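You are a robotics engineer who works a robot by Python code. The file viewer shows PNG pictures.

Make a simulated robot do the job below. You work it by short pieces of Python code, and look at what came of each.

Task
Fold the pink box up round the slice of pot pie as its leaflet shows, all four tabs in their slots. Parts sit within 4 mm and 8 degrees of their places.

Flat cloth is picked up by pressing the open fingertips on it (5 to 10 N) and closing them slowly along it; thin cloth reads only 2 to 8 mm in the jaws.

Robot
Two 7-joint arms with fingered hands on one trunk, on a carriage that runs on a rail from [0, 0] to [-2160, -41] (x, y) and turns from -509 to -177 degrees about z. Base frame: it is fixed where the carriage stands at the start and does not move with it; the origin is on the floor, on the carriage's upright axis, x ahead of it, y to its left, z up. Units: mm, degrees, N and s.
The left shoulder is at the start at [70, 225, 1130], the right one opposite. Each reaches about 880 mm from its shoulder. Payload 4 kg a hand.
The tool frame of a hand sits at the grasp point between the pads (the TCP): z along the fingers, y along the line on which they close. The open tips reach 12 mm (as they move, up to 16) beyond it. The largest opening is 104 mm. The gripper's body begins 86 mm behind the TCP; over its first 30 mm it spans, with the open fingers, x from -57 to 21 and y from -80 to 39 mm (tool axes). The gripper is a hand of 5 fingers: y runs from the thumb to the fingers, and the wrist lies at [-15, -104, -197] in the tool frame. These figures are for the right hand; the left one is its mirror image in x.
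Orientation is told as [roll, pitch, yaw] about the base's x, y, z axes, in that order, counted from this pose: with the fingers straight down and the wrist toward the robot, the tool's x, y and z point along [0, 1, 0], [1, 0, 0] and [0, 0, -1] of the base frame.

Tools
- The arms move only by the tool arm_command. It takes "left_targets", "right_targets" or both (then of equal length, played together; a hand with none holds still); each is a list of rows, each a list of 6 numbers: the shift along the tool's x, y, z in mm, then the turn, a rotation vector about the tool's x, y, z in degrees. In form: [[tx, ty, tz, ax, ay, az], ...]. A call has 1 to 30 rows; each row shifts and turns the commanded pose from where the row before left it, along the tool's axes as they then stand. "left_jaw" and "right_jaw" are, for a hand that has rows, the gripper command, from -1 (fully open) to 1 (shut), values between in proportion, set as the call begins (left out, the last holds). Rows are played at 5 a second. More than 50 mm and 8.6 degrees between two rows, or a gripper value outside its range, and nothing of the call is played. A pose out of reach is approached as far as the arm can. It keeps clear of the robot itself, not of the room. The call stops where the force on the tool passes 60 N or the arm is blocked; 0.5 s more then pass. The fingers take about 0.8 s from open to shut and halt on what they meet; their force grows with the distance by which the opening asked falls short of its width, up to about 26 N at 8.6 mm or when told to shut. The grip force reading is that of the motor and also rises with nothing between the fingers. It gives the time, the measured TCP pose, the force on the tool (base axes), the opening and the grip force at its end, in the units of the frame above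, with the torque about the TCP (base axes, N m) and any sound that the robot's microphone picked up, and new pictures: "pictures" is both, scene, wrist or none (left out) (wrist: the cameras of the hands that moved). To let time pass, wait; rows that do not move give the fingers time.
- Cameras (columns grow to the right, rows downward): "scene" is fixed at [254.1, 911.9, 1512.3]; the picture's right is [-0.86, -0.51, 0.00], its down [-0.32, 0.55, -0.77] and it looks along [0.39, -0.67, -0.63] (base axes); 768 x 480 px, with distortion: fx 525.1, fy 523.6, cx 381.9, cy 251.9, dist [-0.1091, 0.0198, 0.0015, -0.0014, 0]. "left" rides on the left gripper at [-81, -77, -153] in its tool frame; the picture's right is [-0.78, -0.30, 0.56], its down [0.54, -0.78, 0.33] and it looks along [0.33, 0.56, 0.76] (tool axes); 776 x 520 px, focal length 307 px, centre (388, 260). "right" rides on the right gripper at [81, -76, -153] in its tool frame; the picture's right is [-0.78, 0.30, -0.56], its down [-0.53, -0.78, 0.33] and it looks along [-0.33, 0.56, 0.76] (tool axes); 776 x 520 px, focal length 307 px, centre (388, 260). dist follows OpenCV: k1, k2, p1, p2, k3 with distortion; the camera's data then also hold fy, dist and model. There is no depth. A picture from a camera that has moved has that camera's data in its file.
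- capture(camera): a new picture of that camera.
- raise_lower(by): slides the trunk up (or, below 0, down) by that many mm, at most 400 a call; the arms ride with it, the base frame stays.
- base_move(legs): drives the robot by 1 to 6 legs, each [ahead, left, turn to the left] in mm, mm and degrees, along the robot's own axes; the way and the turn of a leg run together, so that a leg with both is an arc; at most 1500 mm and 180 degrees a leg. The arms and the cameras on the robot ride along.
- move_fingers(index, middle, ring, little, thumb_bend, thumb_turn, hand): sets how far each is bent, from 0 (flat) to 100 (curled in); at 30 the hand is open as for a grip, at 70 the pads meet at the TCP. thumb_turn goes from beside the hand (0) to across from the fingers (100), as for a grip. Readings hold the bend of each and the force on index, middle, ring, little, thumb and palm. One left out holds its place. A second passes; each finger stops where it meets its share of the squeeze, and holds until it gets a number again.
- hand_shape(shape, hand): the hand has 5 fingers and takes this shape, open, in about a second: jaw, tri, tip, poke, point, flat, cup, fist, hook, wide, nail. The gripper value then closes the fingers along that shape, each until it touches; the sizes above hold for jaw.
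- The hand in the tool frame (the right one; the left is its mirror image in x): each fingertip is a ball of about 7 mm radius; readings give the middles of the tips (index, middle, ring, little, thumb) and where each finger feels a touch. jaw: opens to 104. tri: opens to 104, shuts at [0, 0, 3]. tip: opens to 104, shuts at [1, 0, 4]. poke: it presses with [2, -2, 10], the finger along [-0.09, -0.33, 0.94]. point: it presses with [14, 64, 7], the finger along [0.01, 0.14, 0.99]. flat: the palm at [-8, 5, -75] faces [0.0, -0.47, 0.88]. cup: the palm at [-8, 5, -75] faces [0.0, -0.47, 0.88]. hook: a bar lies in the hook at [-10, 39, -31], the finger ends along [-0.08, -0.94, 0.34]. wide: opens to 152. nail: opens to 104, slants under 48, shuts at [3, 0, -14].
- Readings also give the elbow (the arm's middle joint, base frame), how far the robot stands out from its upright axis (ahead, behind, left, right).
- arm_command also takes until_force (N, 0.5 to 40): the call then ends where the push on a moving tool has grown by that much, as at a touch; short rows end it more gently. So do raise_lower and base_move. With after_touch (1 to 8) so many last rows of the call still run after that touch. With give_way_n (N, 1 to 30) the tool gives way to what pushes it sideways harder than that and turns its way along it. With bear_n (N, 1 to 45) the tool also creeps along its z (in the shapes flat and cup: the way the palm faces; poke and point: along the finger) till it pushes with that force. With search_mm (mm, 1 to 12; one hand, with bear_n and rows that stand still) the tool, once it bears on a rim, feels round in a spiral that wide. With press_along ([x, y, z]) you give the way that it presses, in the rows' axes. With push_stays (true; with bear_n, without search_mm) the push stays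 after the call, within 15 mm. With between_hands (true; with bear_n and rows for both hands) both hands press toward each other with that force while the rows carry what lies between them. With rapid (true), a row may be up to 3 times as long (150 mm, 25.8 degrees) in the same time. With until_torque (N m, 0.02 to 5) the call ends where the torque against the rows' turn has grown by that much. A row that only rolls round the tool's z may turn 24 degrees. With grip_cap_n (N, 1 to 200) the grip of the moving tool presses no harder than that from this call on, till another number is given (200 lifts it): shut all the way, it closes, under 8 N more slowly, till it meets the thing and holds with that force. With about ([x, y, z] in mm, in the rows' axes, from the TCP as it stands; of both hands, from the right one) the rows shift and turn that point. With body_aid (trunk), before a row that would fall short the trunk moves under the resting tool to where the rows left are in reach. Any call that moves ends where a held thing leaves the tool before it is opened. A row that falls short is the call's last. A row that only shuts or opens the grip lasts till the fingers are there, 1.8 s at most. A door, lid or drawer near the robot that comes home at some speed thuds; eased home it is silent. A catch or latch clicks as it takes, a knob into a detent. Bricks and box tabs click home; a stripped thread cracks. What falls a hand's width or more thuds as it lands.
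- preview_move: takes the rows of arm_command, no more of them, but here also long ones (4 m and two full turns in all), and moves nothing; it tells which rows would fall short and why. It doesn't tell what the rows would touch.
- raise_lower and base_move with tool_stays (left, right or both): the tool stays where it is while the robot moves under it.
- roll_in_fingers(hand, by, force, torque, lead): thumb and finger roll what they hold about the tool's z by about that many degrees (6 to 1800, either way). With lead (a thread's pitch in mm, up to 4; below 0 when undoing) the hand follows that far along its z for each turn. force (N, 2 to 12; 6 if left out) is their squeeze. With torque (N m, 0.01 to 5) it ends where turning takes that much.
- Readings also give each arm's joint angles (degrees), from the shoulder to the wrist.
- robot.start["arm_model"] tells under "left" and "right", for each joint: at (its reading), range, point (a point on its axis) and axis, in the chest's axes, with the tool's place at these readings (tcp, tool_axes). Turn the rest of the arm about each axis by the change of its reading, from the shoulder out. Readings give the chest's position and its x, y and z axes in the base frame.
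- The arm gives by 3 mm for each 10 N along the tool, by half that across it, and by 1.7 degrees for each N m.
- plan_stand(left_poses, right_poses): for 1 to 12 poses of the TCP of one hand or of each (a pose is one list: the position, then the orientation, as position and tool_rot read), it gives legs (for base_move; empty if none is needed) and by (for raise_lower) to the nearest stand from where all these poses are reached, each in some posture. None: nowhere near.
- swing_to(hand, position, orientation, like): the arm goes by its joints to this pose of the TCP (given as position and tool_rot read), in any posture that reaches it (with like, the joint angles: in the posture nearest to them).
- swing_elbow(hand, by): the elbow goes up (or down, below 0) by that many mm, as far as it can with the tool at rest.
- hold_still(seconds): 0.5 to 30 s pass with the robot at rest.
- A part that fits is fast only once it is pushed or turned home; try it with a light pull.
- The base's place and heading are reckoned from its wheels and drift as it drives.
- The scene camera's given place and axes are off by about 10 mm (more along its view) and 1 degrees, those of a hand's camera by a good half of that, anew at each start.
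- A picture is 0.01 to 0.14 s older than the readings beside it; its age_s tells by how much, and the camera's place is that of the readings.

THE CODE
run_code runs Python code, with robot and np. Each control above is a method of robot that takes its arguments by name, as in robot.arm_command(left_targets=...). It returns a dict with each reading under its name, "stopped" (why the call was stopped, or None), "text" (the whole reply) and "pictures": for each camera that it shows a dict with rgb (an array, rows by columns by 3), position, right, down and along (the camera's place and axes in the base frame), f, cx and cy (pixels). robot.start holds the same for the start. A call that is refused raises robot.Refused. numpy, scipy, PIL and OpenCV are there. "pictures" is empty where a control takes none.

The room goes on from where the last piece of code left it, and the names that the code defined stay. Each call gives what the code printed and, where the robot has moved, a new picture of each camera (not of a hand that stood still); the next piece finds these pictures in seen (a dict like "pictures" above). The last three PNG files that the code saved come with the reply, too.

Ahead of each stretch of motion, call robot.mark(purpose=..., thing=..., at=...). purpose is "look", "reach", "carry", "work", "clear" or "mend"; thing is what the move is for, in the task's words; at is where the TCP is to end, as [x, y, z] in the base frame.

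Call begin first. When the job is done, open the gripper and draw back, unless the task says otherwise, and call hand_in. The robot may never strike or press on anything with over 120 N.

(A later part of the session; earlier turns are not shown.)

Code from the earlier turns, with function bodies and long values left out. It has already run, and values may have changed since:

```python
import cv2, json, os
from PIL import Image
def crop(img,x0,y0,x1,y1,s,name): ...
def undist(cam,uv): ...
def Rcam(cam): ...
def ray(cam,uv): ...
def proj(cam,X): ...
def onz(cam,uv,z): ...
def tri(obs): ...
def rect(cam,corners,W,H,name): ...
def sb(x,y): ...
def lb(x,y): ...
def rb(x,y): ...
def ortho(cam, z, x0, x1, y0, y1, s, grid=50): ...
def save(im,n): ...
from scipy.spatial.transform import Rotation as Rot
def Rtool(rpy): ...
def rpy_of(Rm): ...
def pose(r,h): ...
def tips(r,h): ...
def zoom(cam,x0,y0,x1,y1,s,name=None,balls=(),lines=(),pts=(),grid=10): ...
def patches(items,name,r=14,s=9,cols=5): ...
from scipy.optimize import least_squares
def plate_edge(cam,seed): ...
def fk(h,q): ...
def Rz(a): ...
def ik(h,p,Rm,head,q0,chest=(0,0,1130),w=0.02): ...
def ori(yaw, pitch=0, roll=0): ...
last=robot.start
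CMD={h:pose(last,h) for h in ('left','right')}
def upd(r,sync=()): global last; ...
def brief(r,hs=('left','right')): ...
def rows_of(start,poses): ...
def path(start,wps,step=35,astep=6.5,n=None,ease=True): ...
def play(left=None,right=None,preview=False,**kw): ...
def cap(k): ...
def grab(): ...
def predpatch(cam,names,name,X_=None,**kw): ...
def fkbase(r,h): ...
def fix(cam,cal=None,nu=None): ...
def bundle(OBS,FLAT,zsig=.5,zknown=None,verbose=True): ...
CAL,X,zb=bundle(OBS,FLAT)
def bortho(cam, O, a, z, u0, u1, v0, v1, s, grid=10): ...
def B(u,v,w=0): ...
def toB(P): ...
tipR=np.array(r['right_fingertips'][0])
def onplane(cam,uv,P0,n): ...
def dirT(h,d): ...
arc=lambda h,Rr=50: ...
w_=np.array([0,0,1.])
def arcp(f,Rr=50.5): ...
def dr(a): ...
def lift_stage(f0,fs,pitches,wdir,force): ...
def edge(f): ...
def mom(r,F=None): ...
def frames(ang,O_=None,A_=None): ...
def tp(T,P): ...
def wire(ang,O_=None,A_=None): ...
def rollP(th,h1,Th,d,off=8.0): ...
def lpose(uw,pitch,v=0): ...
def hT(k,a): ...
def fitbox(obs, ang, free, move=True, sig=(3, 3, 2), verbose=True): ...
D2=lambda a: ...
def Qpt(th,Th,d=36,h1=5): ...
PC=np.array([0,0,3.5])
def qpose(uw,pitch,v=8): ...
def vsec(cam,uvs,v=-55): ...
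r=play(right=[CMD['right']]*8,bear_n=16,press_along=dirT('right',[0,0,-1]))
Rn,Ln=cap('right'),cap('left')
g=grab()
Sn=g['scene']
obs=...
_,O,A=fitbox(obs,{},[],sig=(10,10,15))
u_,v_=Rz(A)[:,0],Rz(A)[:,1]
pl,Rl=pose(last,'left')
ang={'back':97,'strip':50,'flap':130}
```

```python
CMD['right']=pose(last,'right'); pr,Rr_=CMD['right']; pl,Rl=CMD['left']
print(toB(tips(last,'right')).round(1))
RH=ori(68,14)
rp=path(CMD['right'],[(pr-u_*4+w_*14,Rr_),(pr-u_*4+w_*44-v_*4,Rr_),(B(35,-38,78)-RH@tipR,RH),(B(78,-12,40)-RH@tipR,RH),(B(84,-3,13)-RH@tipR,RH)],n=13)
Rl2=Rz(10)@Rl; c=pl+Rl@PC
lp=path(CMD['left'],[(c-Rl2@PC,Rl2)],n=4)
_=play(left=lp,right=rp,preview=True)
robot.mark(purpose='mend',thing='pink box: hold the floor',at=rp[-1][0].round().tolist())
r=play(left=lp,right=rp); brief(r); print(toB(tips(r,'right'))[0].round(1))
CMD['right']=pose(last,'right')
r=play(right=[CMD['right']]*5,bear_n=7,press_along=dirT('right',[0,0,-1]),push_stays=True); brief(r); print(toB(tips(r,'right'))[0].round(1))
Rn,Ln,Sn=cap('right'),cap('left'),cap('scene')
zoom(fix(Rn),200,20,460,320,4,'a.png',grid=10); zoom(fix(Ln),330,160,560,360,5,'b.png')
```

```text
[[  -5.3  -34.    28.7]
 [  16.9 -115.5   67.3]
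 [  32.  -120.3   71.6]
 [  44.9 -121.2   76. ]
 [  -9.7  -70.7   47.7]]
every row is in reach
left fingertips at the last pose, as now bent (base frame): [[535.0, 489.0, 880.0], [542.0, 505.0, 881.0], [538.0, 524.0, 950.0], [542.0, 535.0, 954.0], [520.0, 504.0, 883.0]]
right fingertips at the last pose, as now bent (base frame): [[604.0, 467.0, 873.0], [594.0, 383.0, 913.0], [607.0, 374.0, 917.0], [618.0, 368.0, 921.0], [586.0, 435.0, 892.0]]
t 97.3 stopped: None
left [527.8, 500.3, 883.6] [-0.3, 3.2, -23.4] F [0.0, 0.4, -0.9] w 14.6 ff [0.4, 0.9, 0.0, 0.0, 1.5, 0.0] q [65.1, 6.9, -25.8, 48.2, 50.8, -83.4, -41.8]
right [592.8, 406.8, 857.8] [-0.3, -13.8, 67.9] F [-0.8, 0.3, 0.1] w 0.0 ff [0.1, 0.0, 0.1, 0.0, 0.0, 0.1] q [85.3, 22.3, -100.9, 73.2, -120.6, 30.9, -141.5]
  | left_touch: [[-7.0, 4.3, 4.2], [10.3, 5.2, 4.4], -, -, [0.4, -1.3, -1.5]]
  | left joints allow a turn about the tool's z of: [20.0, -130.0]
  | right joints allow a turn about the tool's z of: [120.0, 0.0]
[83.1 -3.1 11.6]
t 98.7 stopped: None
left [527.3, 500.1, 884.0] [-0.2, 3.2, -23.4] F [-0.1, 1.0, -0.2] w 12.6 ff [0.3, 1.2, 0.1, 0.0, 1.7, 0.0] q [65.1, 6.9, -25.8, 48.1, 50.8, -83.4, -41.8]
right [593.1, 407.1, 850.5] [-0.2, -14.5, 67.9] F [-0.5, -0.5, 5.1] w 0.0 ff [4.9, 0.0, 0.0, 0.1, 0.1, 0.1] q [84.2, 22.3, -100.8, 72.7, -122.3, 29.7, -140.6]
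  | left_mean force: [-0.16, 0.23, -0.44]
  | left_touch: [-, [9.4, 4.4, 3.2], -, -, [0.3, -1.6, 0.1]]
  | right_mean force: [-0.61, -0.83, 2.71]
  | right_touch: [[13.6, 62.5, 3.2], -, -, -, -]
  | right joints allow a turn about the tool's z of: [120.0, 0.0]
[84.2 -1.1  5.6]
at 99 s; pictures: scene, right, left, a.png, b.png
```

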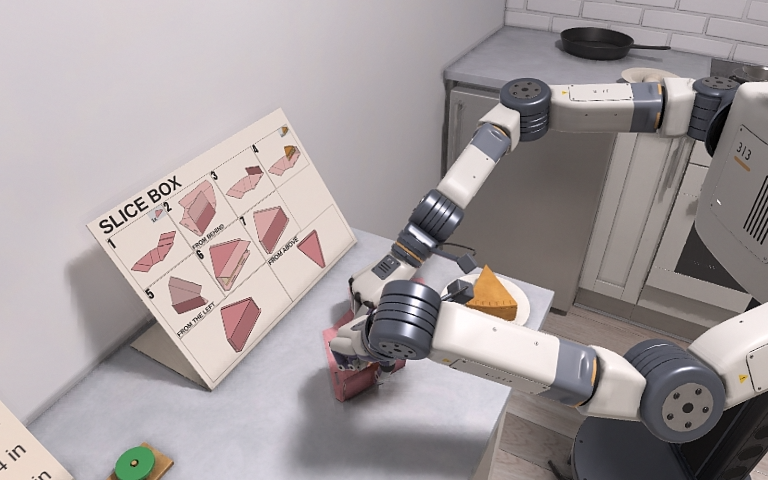

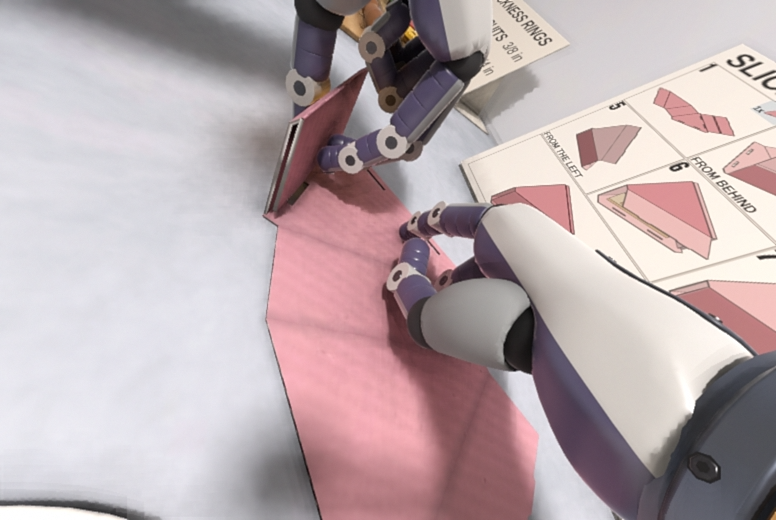

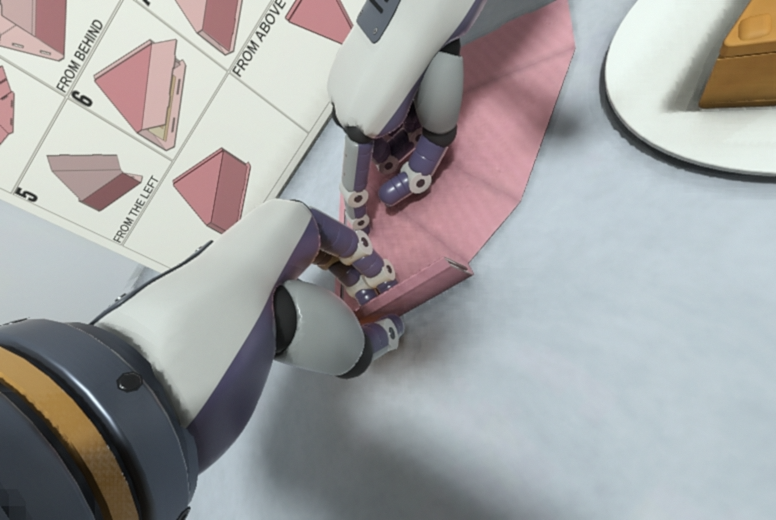

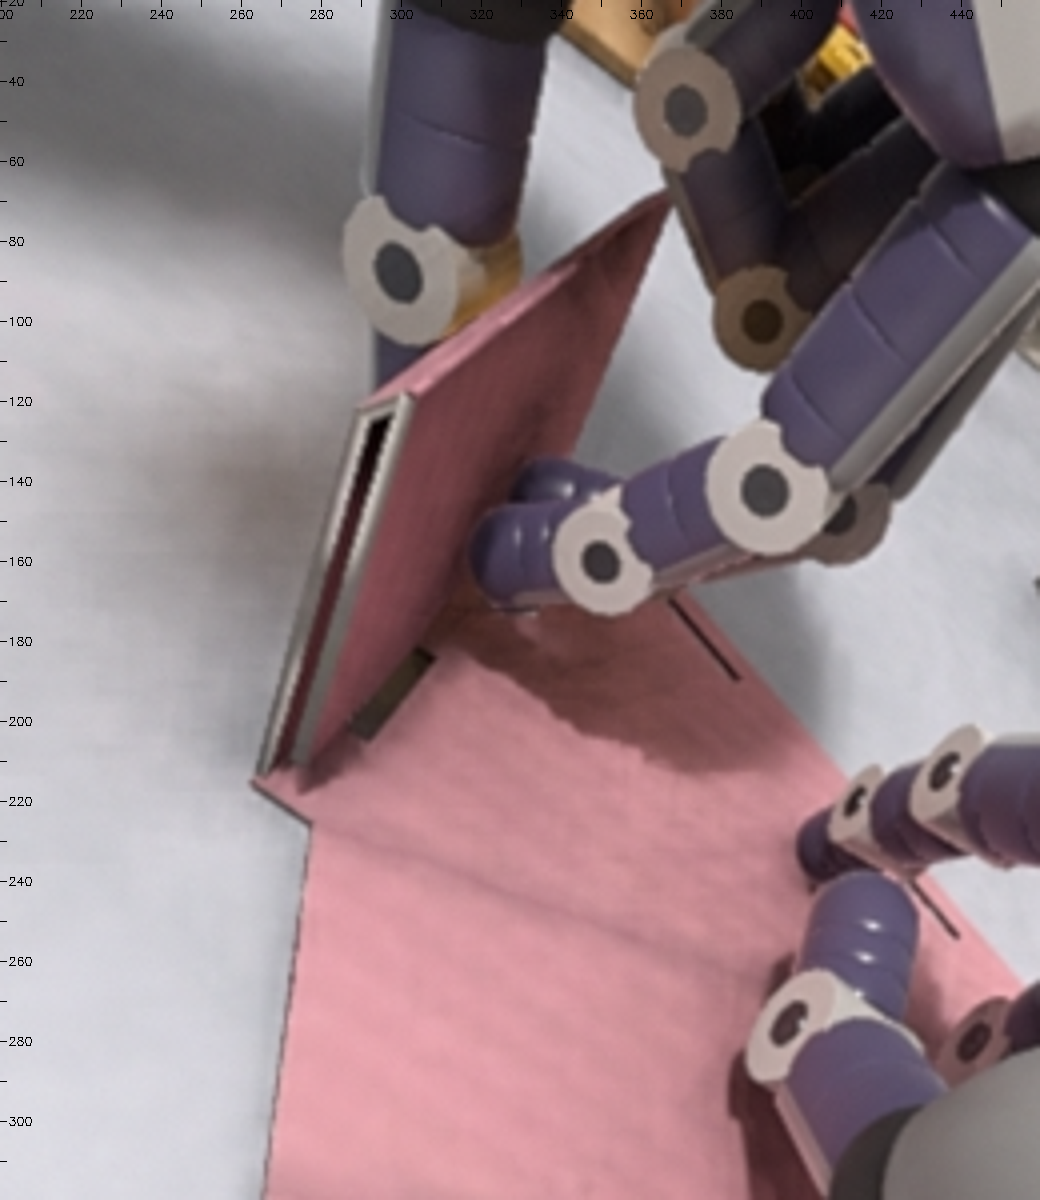

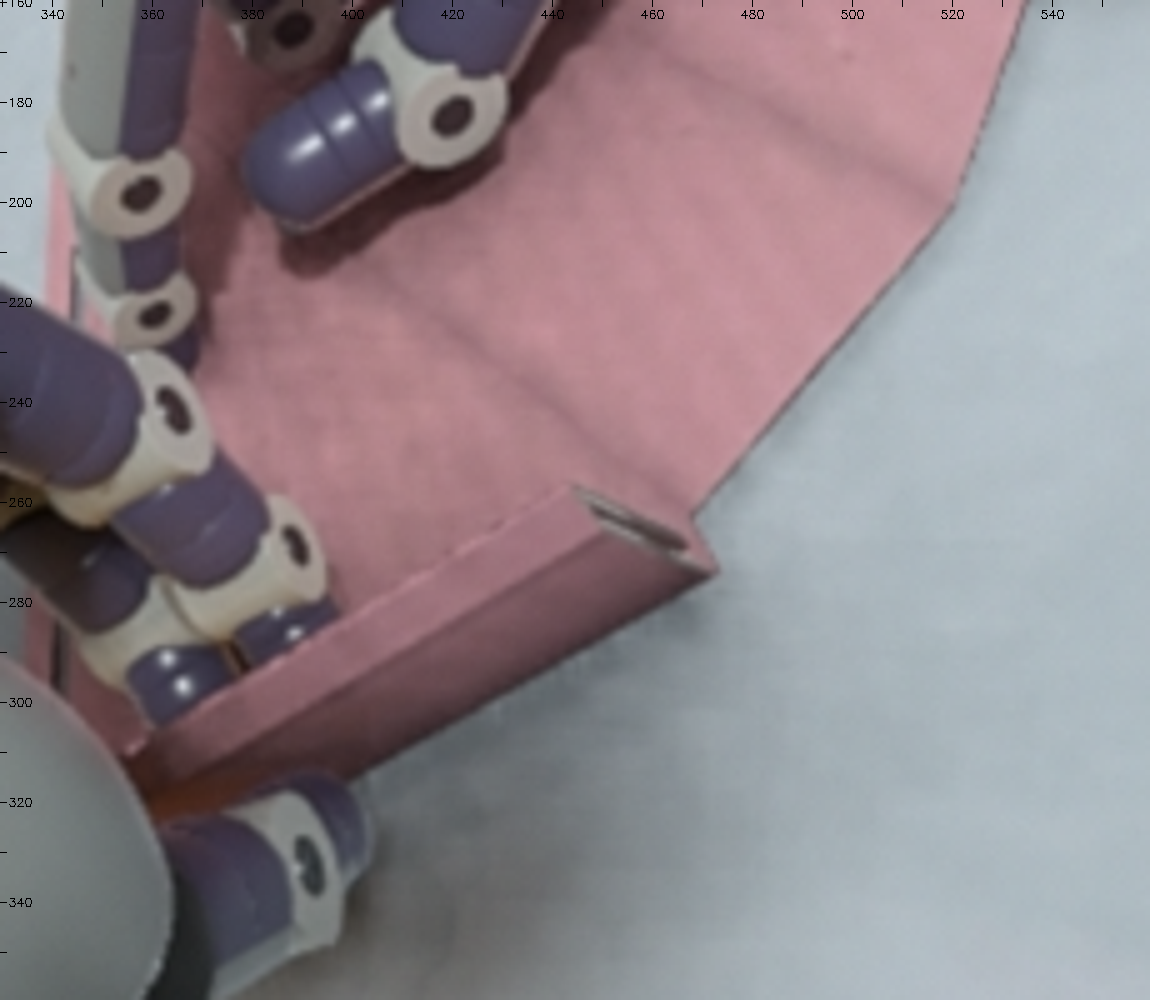

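```python
obs=[(Rn,[277.8,225.5],'floor',(8.5,-56)),(Rn,[267,318],'wallL',(26.5,-102.1)),(Rn,[539,436],'wallR',(207,-80.5)),(Rn,[262.8,215],'floor',(0,-55.5)),(Ln,[467.8,263.5],'floor',(8.5,-56)),(Ln,[520.5,200.5],'wallL',(26.5,-102.1)),(Ln,[575.5,47],'lid',(103,-184)),(Ln,[473.5,274],'floor',(0,-55.5,-1))]
_,O,A=fitbox(obs,{},[],sig=(10,10,15)); u_,v_=Rz(A)[:,0],Rz(A)[:,1]
for n,a,b in (('ridge',[302.5,117.5],[443.5,256]),('H1 outer',[288.8,122.3],[450,266])):
    Xx,e=tri([(fix(Rn),a),(fix(Ln),b)]); print(n,toB(Xx).round(1),e)
print(vsec(Rn,[[302.5,117.5],[288.8,122.3],[262.8,215],[276,210.5],[272,209.5]]))
print(toB(tips(last,'left')).round(1))
pl,Rl=pose(last,'left')
for n,uv in (('ring DIP',[371,47.5]),('ring PIP',[390,99.5])):
    Q=onplane(fix(Rn),[uv],pl+Rl@[17,0,0],Rl[:,0]); print(n,((Q-pl)@Rl).round(1),toB(Q).round(1))
```

```text
{} [531.1 496.9 860.8] -24.84 res [[0.5, -2.5], [-0.8, -3.0], [1.2, -0.8], [0.5, -3.1], [0.5, -3.2], [-0.0, -1.2], [0.4, -2.0], [0.5, -2.1]]
ridge [ -5.6 -53.5  51.5] [[-0.3, -0.0], [-0.2, -0.1]]
H1 outer [ -9.3 -52.9  45.7] [[-0.5, -0.0], [-0.3, -0.2]]
[[ -5.3 -55.   52.3]
 [ -8.7 -55.   47. ]
 [  0.5 -55.   -2.4]
 [  4.4 -55.    5.1]
 [  2.7 -55.    4.1]]
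[[  6.3  -7.3  19.7]
 [  6.1  10.   21.2]
 [ -5.4  26.3  89.2]
 [ -7.   38.5  93.2]
 [-13.1   0.4  23.1]]
ring DIP [[ 17.   -3.3 -46.4]] [[-6.  18.5 69.6]]
ring PIP [[ 17.   20.3 -34.8]] [[16.9 19.  56.8]]
at 99 s; pictures: none, as the robot has not moved
```

```python
def fitbox(obs,ang,free,sig=(10,10,15,2),verbose=True):
    def unpack(x):
        a=dict(ang); a.update(dict(zip(free,x[4:]))); return a,np.r_[O[:2]+x[:2],zb+x[3]],A+x[2]
    def f(x):
        a,O_,A_=unpack(x); F=frames(a,O_,A_)
        r=[proj(fix(c),tp(F[k],[q]))[0]-uv for c,uv,k,q in obs]
        return np.r_[np.ravel(r),x[:4]/np.array(sig),(x[4:]-[ang.get(k,0) for k in free])/30]
    so=least_squares(f,np.r_[0,0,0,0,[ang.get(k,0) for k in free]],loss='soft_l1')
    a,O_,A_=unpack(so.x)
    if verbose: print({k:round(float(v),1) for k,v in a.items()},O_.round(1),round(A_,2),'res',so.fun[:2*len(obs)].reshape(-1,2).round(1).tolist())
    return a,O_,A_
_,O,A=fitbox(obs,{},[]); u_,v_=Rz(A)[:,0],Rz(A)[:,1]
print(toB(tips(last,'left')).round(1)); print(vsec(Rn,[[302.5,117.5],[288.8,122.3],[262.8,215],[276,210.5],[272,209.5]]))
CMD['left']=pose(last,'left'); pl,Rl=CMD['left']; c=toB(pl+Rl@[0,1.2,2]); print(c)
Rl2=ori(A,11); c2=B(3.2,c[1],20)
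lp=path(CMD['left'],[(c2-Rl2@[0,1.2,2],Rl2)],n=6)
robot.mark(purpose='work',thing='pink box: press the back tabs into their slots',at=lp[-1][0].round().tolist())
r=play(left=lp,left_jaw=1-17.6/52); brief(r); print(toB(tips(r,'left')).round(1))
Rn=cap('right'); zoom(fix(Rn),240,30,440,240,5.5,'a.png',grid=10)
```

```text
{} [531.9 496.9 858.9] -24.92 res [[0.4, 0.1], [-1.0, -1.0], [-0.9, -0.0], [0.5, -0.4], [0.6, -2.9], [-0.4, -0.2], [-0.2, 0.3], [0.5, -1.8]]
[[  5.6  -7.6  21.6]
 [  5.4   9.7  23. ]
 [ -6.1  26.   91.1]
 [ -7.7  38.2  95. ]
 [-13.8   0.1  24.9]]
[[ -5.9 -55.   54. ]
 [ -9.3 -55.   48.7]
 [ -0.2 -55.   -0.9]
 [  3.8 -55.    6.6]
 [  2.1 -55.    5.6]]
[-4.42267991  1.0006515  22.99959734]
t 100.5 stopped: None
left [533.0, 497.3, 881.2] [0.0, -10.8, -25.2] F [-1.8, 0.8, 2.2] w 18.5 ff [0.2, 0.6, 0.0, 0.0, 3.3, 0.0] q [58.1, 9.8, -20.7, 55.0, 59.2, -76.4, -47.5]
right [592.5, 408.7, 850.3] [-0.1, -14.9, 67.8] F [-0.3, -1.3, 7.7] w 0.0 ff [7.6, 0.0, 0.0, 0.0, 0.1, 0.0] q [83.9, 22.3, -100.7, 72.6, -123.0, 29.4, -140.1]
  | left_touch: [-, [9.2, 6.4, 1.8], -, -, [0.6, -4.5, 1.9]]
  | right_touch: [[14.0, 62.0, 4.3], -, -, -, -]
  | left joints allow a turn about the tool's z of: [30.0, -150.0]
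[[ 14.4  -7.2  22.2]
 [ 14.1   9.6  23. ]
 [-14.9  25.7  86.4]
 [-17.1  37.9  90. ]
 [ -9.8   1.4  19.4]]
at 101 s; pictures: scene, left, a.png
```

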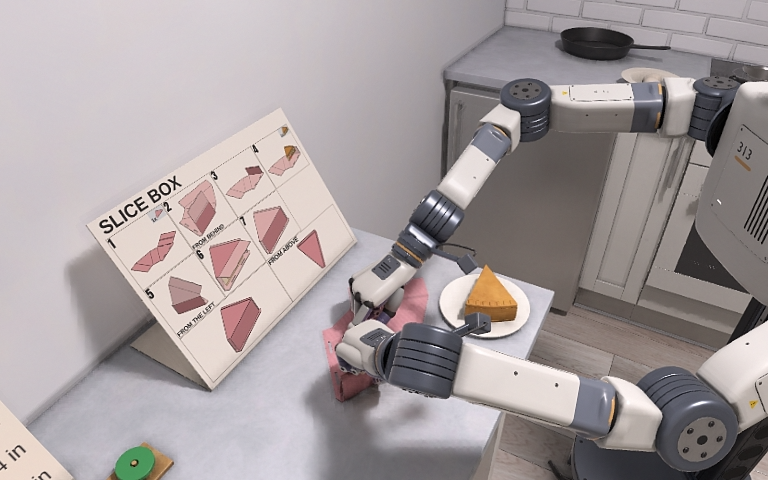

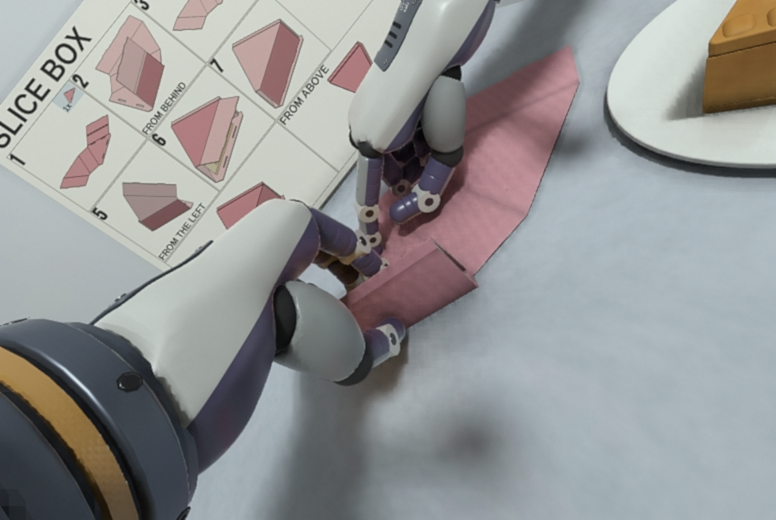

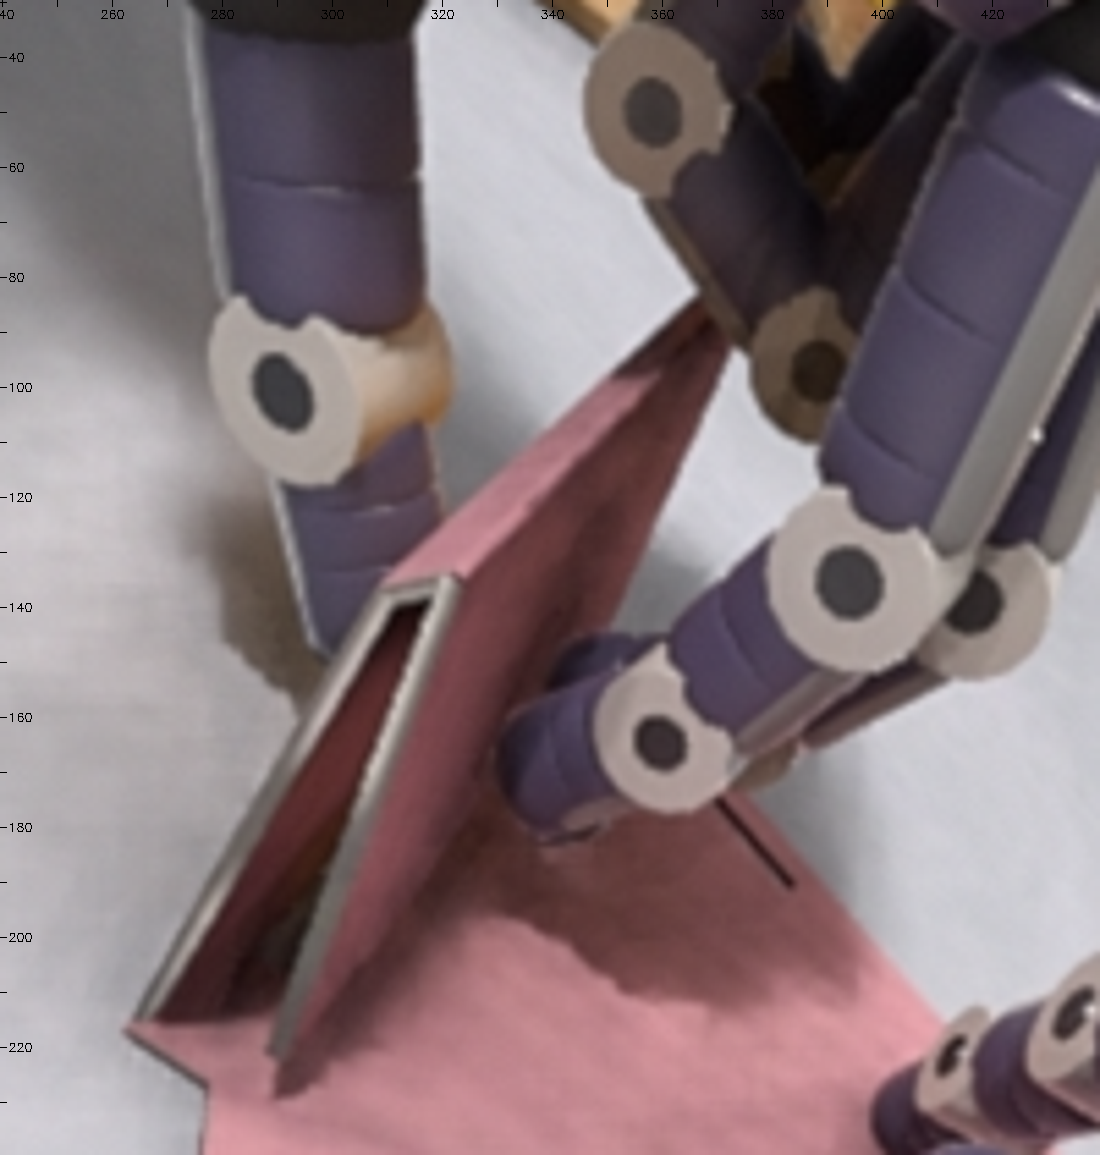

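```python
print(vsec(Rn,[[323.5,134],[308.5,137],[262.3,216.8],[292,222],[288,220.5]]))
CMD['left']=pose(last,'left'); pl,Rl=CMD['left']
r=play(left=[(pl-w_*z,Rl) for z in (2,4,6,8,10,12,14)],until_force=12); brief(r); print(toB(tips(r,'left')).round(1))
Rn=cap('right'); zoom(fix(Rn),240,30,440,240,5.5,'a.png',grid=10)
```

```text
[[  2.9 -55.   55.2]
 [ -1.1 -55.   50.1]
 [ -0.4 -55.   -0.2]
 [ 12.1 -55.    8.3]
 [ 10.2 -55.    7.6]]
t 102.4 stopped: stopped in row 7 (left hand): the force on the tool changed by as much as was asked; the commanded pose now lies on the row's line, as far along as the tool got
left [533.1, 498.2, 880.9] [0.6, -10.7, -25.3] F [-2.8, 0.1, 2.7] w 16.0 ff [0.4, 0.7, 4.3, 0.1, 4.6, 0.0] q [57.9, 9.8, -20.7, 55.3, 59.1, -76.1, -47.8]
right [592.2, 408.3, 850.0] [-0.1, -15.0, 67.7] F [0.0, -1.1, 7.3] w 0.0 ff [7.9, 0.0, 0.1, 0.1, 0.1, 0.1] q [83.8, 22.3, -100.6, 72.6, -123.2, 29.4, -139.9]
  | left_touch: [[-8.1, 6.0, 3.1], [9.4, 5.6, 2.2], [27.7, 0.8, -39.1], -, [-0.1, -3.6, 2.6]]
  | right_touch: [[14.6, 62.4, 3.4], -, -, -, -]
  | left joints allow a turn about the tool's z of: [30.0, -150.0]
  | stopped in row 7 (left hand): the force on the tool changed by as much as was asked; the commanded pose now lies on the row's line, as far along as the tool got
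[[ 14.1  -6.4  21.8]
 [ 12.5  10.3  23. ]
 [-16.8  25.1  85.1]
 [-17.3  38.1  90.1]
 [ -8.6   2.3  19.4]]
at 102 s; pictures: scene, a.png
```

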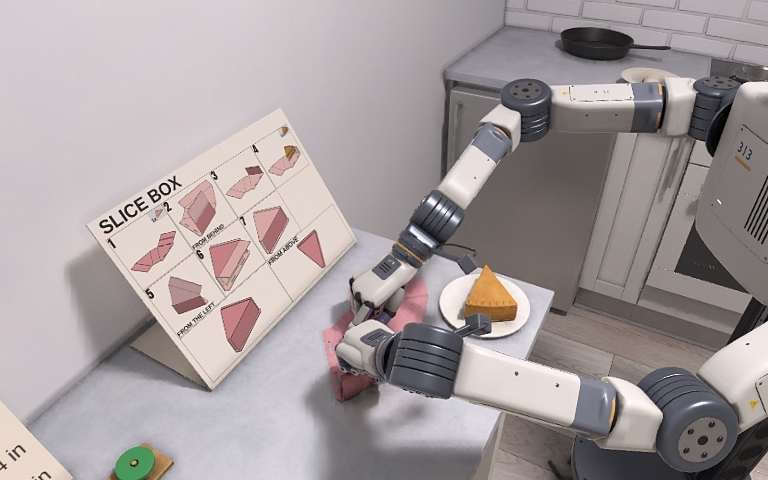

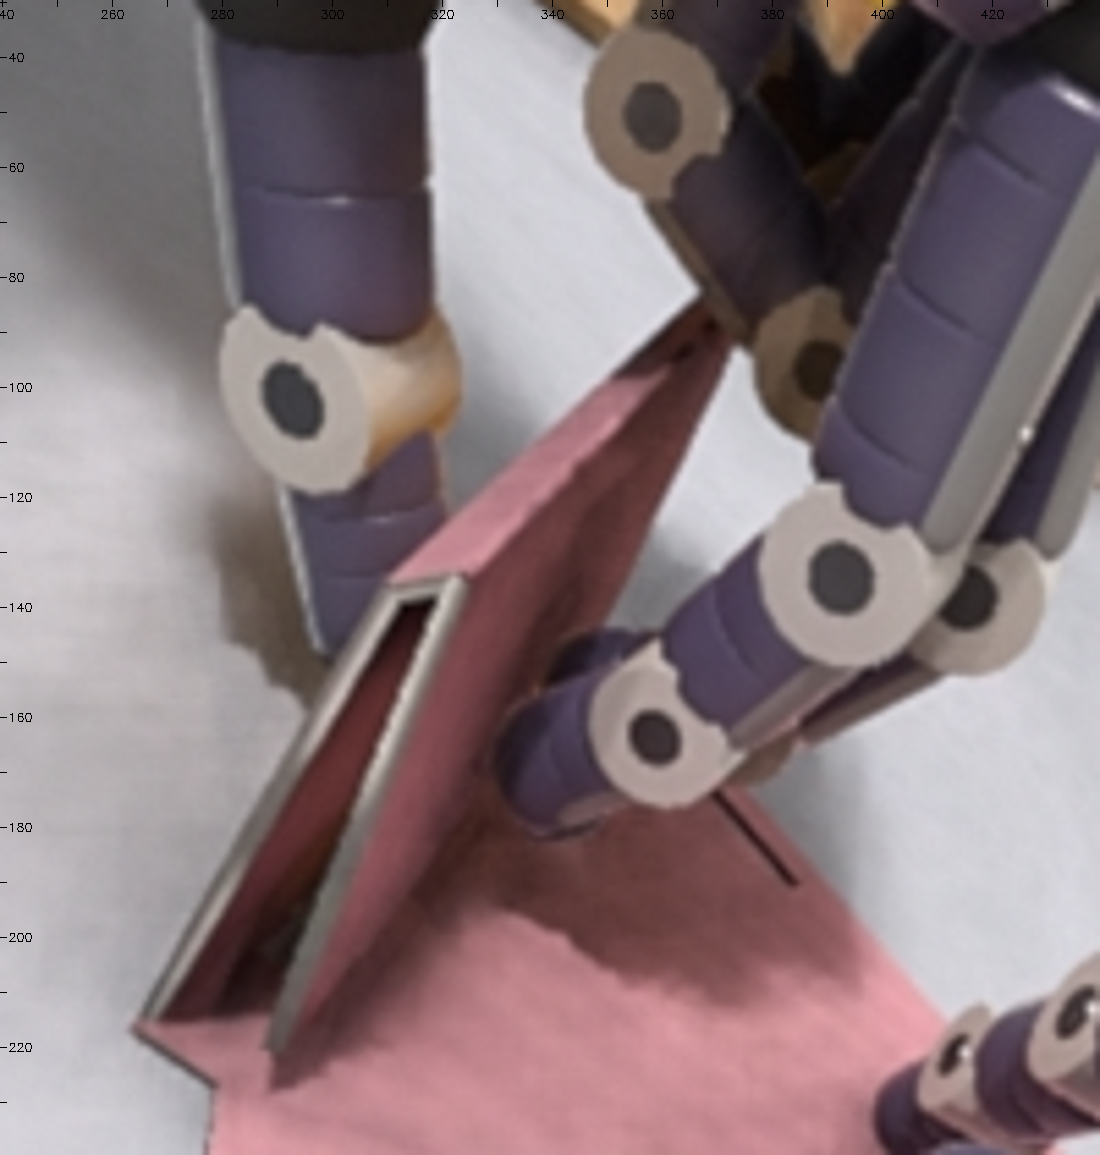

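```python
CMD['left']=pose(last,'left'); pl,Rl=CMD['left']; RC=np.array([27.7,0.8,-39.1]); c=pl+Rl@RC
ps=[]
for z,a in ((4,0),(8,1),(12,2),(16,3),(19,3),(21,3),(21,3),(21,3)):
    Rm=Rot.from_rotvec(v_*np.radians(a)).as_matrix()@Rl; ps.append((c-w_*z+u_*a/6-Rm@RC,Rm))
r=play(left=ps); brief(r); print(toB(tips(r,'left')).round(1),r['left_ft_torque'])
Rn=cap('right'); zoom(fix(Rn),240,30,440,240,5.5,'a.png',grid=10)
```

```text
t 104.3 stopped: None
left [532.4, 499.6, 876.7] [1.7, -9.0, -25.2] F [-5.5, 3.2, 25.9] w 16.5 ff [0.0, 0.1, 25.3, 0.0, 5.9, 0.0] q [58.4, 9.6, -21.9, 54.4, 57.5, -75.8, -47.6]
right [591.8, 406.5, 850.3] [-0.3, -14.9, 67.7] F [1.5, 1.1, 6.2] w 95.9 ff [6.4, 0.1, 0.0, 0.0, 0.0, 0.0] q [83.6, 22.1, -100.7, 72.3, -123.3, 29.4, -139.9]
  | left_mean force: [-5.62, 3.28, 25.57]
  | left_touch: [-, -, [26.8, 2.1, -38.0], -, [-0.2, -4.0, 1.2]]
  | right_mean force: [1.78, 1.86, 5.68]
  | right_touch: [[13.2, 61.6, 3.5], -, -, -, -]
  | left joints allow a turn about the tool's z of: [20.0, -140.0]
[[ 12.   -4.9  16.3]
 [ 11.3  11.4  18.6]
 [-15.7  26.4  85.9]
 [-16.6  37.7  87.1]
 [ -9.9   3.2  15.5]] [0.55, -0.15, 0.02]
at 105 s; pictures: scene, left, a.png
```

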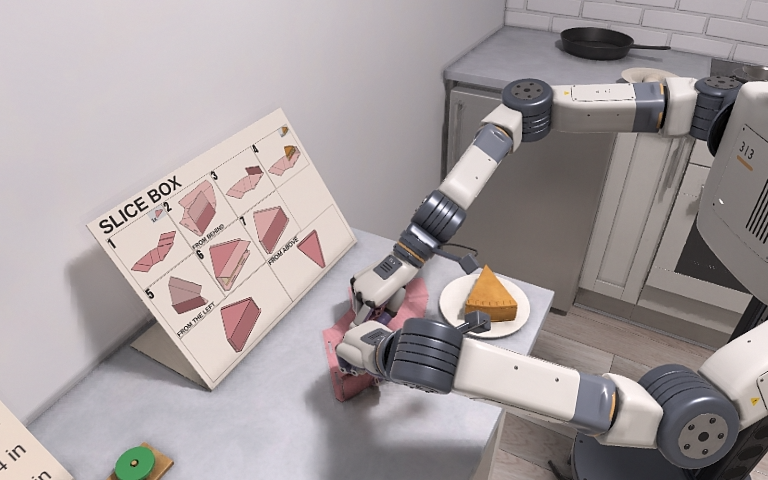

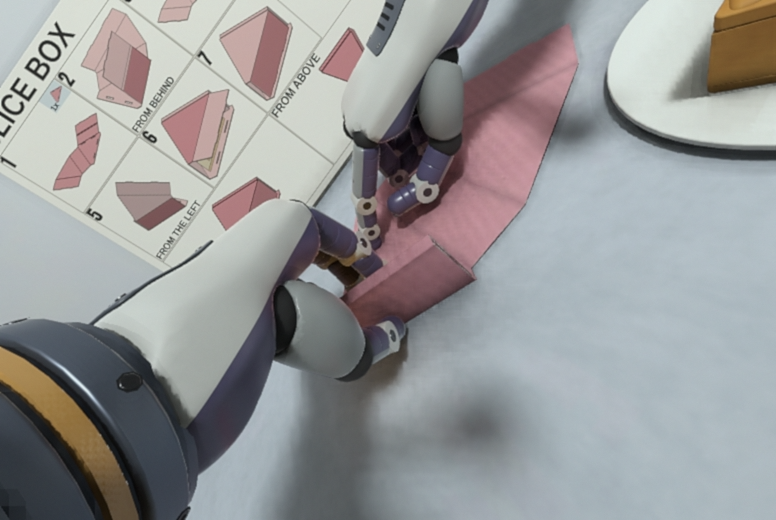

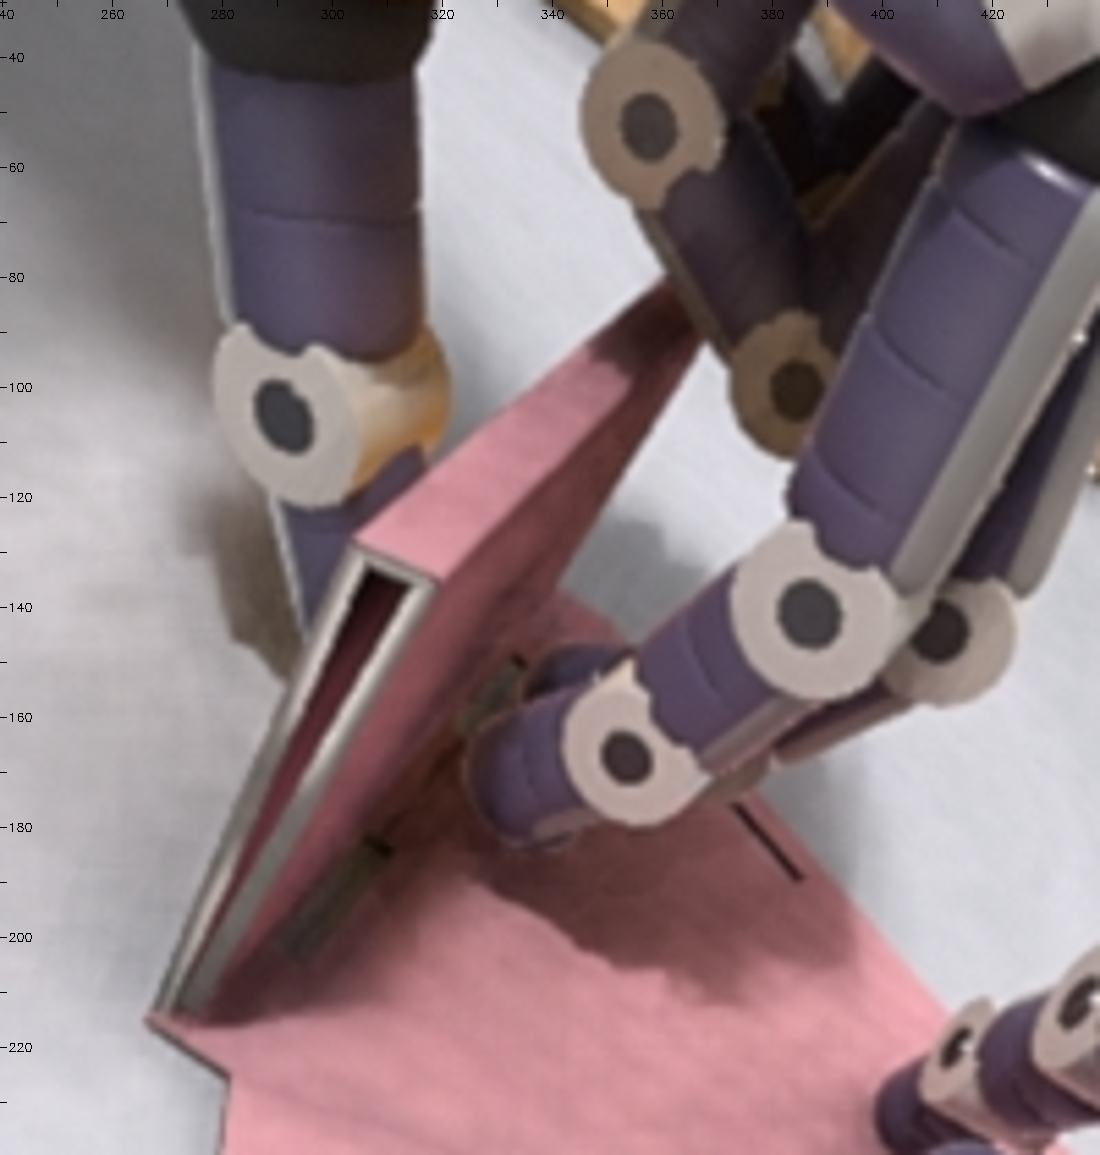

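```python
print([l for l in last['text'].split('\n') if not l.startswith(('left_','right_'))])
Ln=cap('left')
obs=[(Rn,[281.3,225],'floor',(8.5,-56)),(Rn,[266.5,214.3],'floor',(0,-55.5))]
print(toB(onz(fix(Rn),[[281.3,225],[266.5,214.3],[290,201],[294.5,204.5],[306.5,181.5],[311,184.5]],O[2])).round(1))
print(vsec(Rn,[[320,135.3],[304,127.5],[266.5,214.3],[276,213.8],[272,211.8],[281.3,225]]))
zoom(fix(Rn),255,165,330,235,15,'a.png',grid=10)
im=cv2.convertScaleAbs(np.array(Image.open('a.png')),alpha=1.7,beta=-20); save(im,'a.png')
zoom(fix(Ln),400,220,500,310,10,'b.png',grid=10)
```

```text
['time_s: 104.3', "left joints allow a turn about the tool's z of: [20.0, -140.0]", 'trunk travel left (down, up): [-625.0, 315.0]', 'robot x, y, heading: [0.9, -0.2, 35.6]', 'stands out: [780.0, 2032.0, 1454.0, 409.0]', 'chest position: [-3.2, -1.2, 1129.5]', 'chest axes: [[0.8127, 0.5827, 0.0049], [-0.5827, 0.8127, -0.0003], [-0.0042, -0.0026, 1.0]]']
[[  8.  -53.3   0. ]
 [ -0.5 -52.9   0. ]
 [  4.  -34.3   0. ]
 [  6.9 -34.5   0. ]
 [  4.1 -10.7   0. ]
 [  7.2 -10.4   0. ]]
[[  1.2 -55.   53.3]
 [ -5.1 -55.   51.5]
 [ -0.2 -55.    2.1]
 [  3.2 -55.    5.9]
 [  1.3 -55.    5.5]
 [  8.1 -55.    1.7]]
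at 105 s; pictures: a.png, b.png
```

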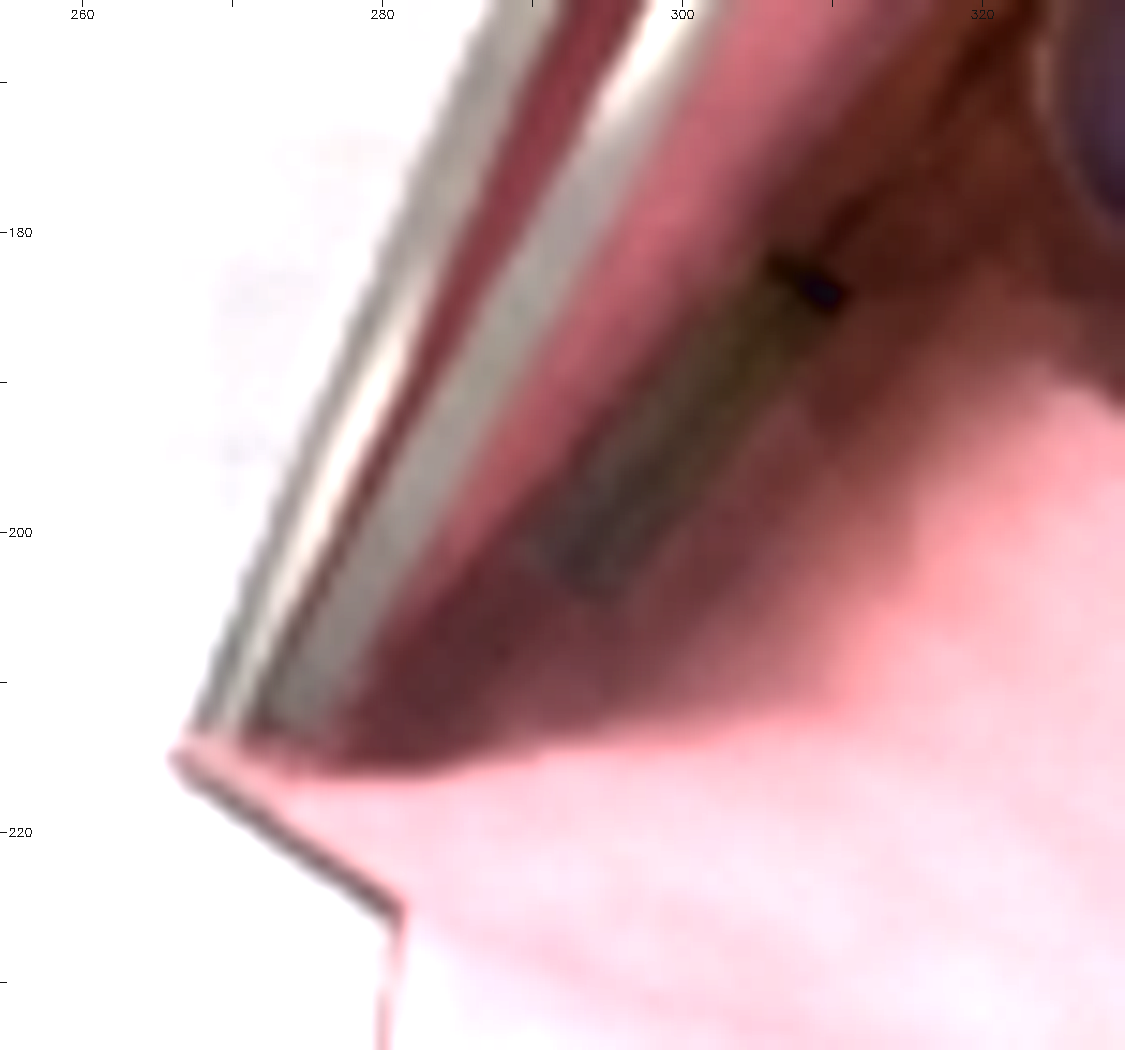

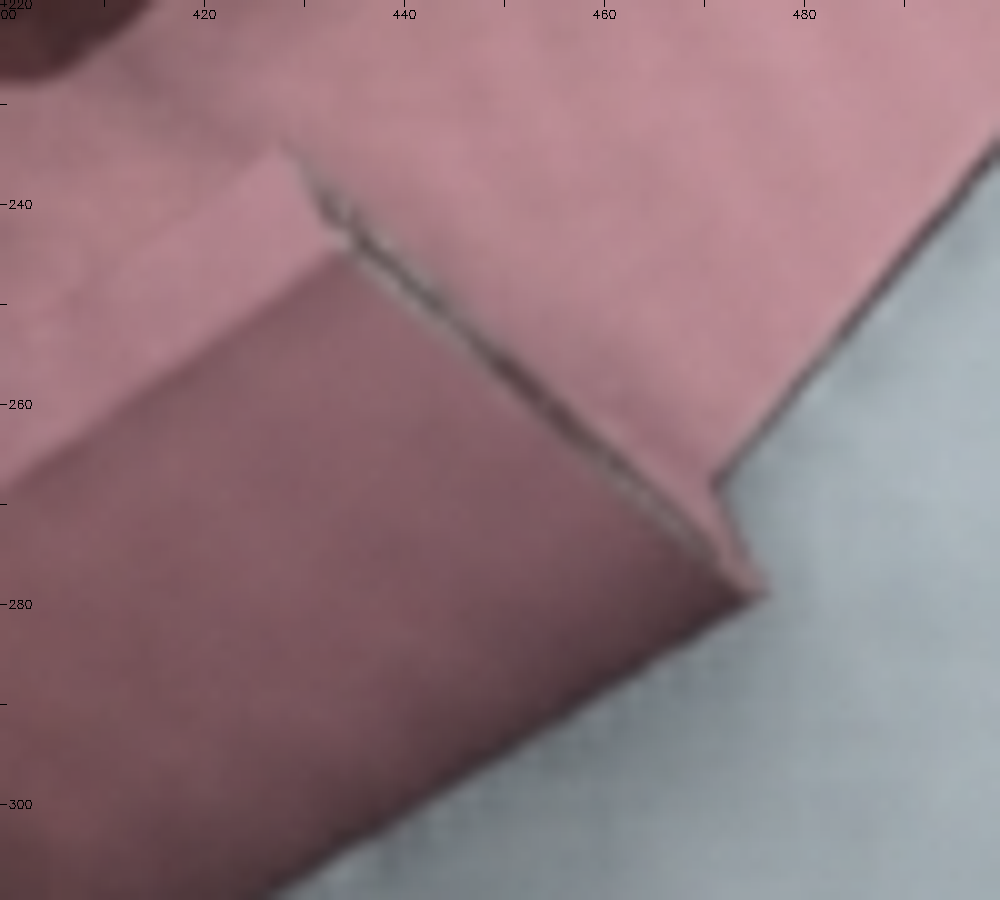

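```python
cr=cap('right'); cl=cap('left'); cs=cap('scene')
zoom(fix(cr),240,30,440,240,5,'a.png')
save(cl['rgb'],'b.png')
print([proj(fix(cs),B(0,0,0))])
c=proj(fix(cs),B(50,-30,0))[0].astype(int)
zoom(fix(cs),max(c[0]-150,0),max(c[1]-110,0),c[0]+150,c[1]+110,4,'c.png')
```

```text
[array([[374.45669996, 382.52974281]])]
at 105 s; pictures: a.png, b.png, c.png
```

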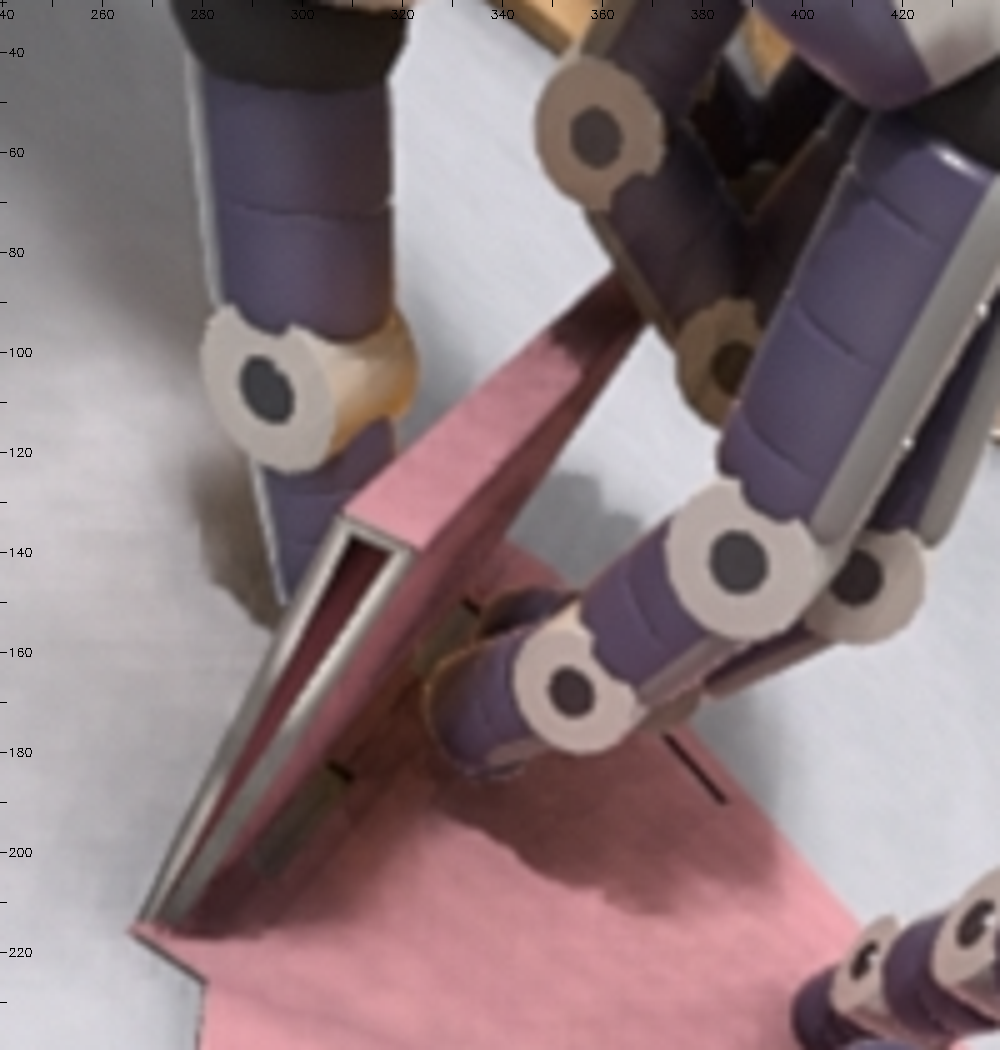

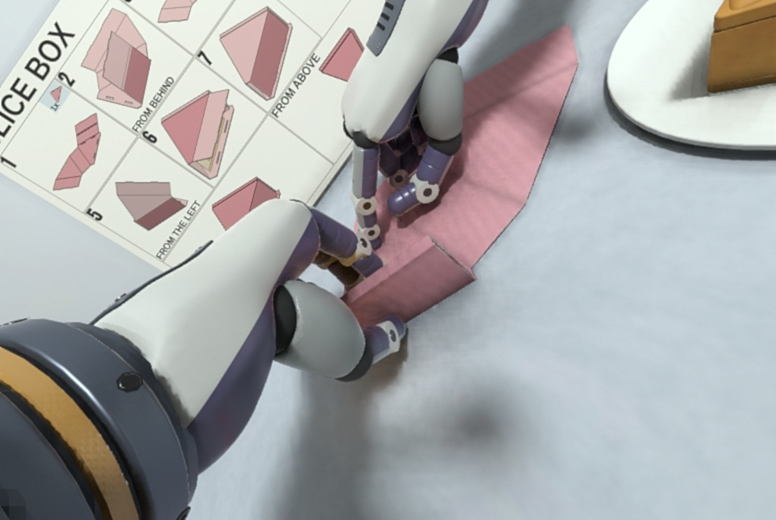

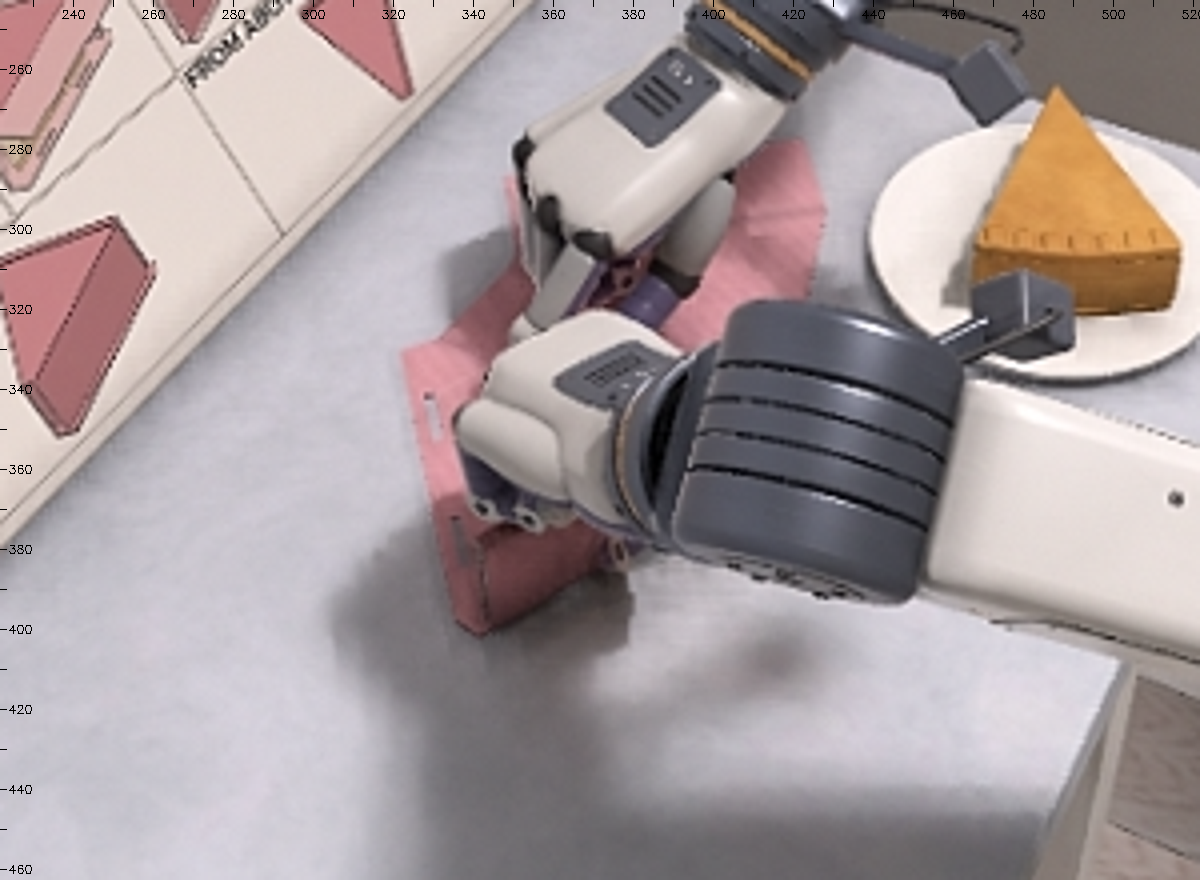

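```python
def capn(k,n=6):
    cs_=[cap(k) for _ in range(n)]
    c=dict(cs_[-1]); c['rgb']=np.mean([a['rgb'].astype(float) for a in cs_],0).round().astype(np.uint8); return c
def enh(c,g=0.6,lo=10,hi=200):
    c=dict(c); c['rgb']=(255*np.clip((c['rgb'].astype(float)-lo)/(hi-lo),0,1)**g).astype(np.uint8); return c
cr=capn('right')
zoom(enh(fix(cr)),255,135,345,225,11,'a.png',grid=5)
zoom(fix(cr),290,115,340,165,16,'b.png',grid=5)
print(toB(fix(cr)['position']))
```

```text
[  12.68524213 -169.74006186  114.55436501]
at 105 s; pictures: a.png, b.png
```

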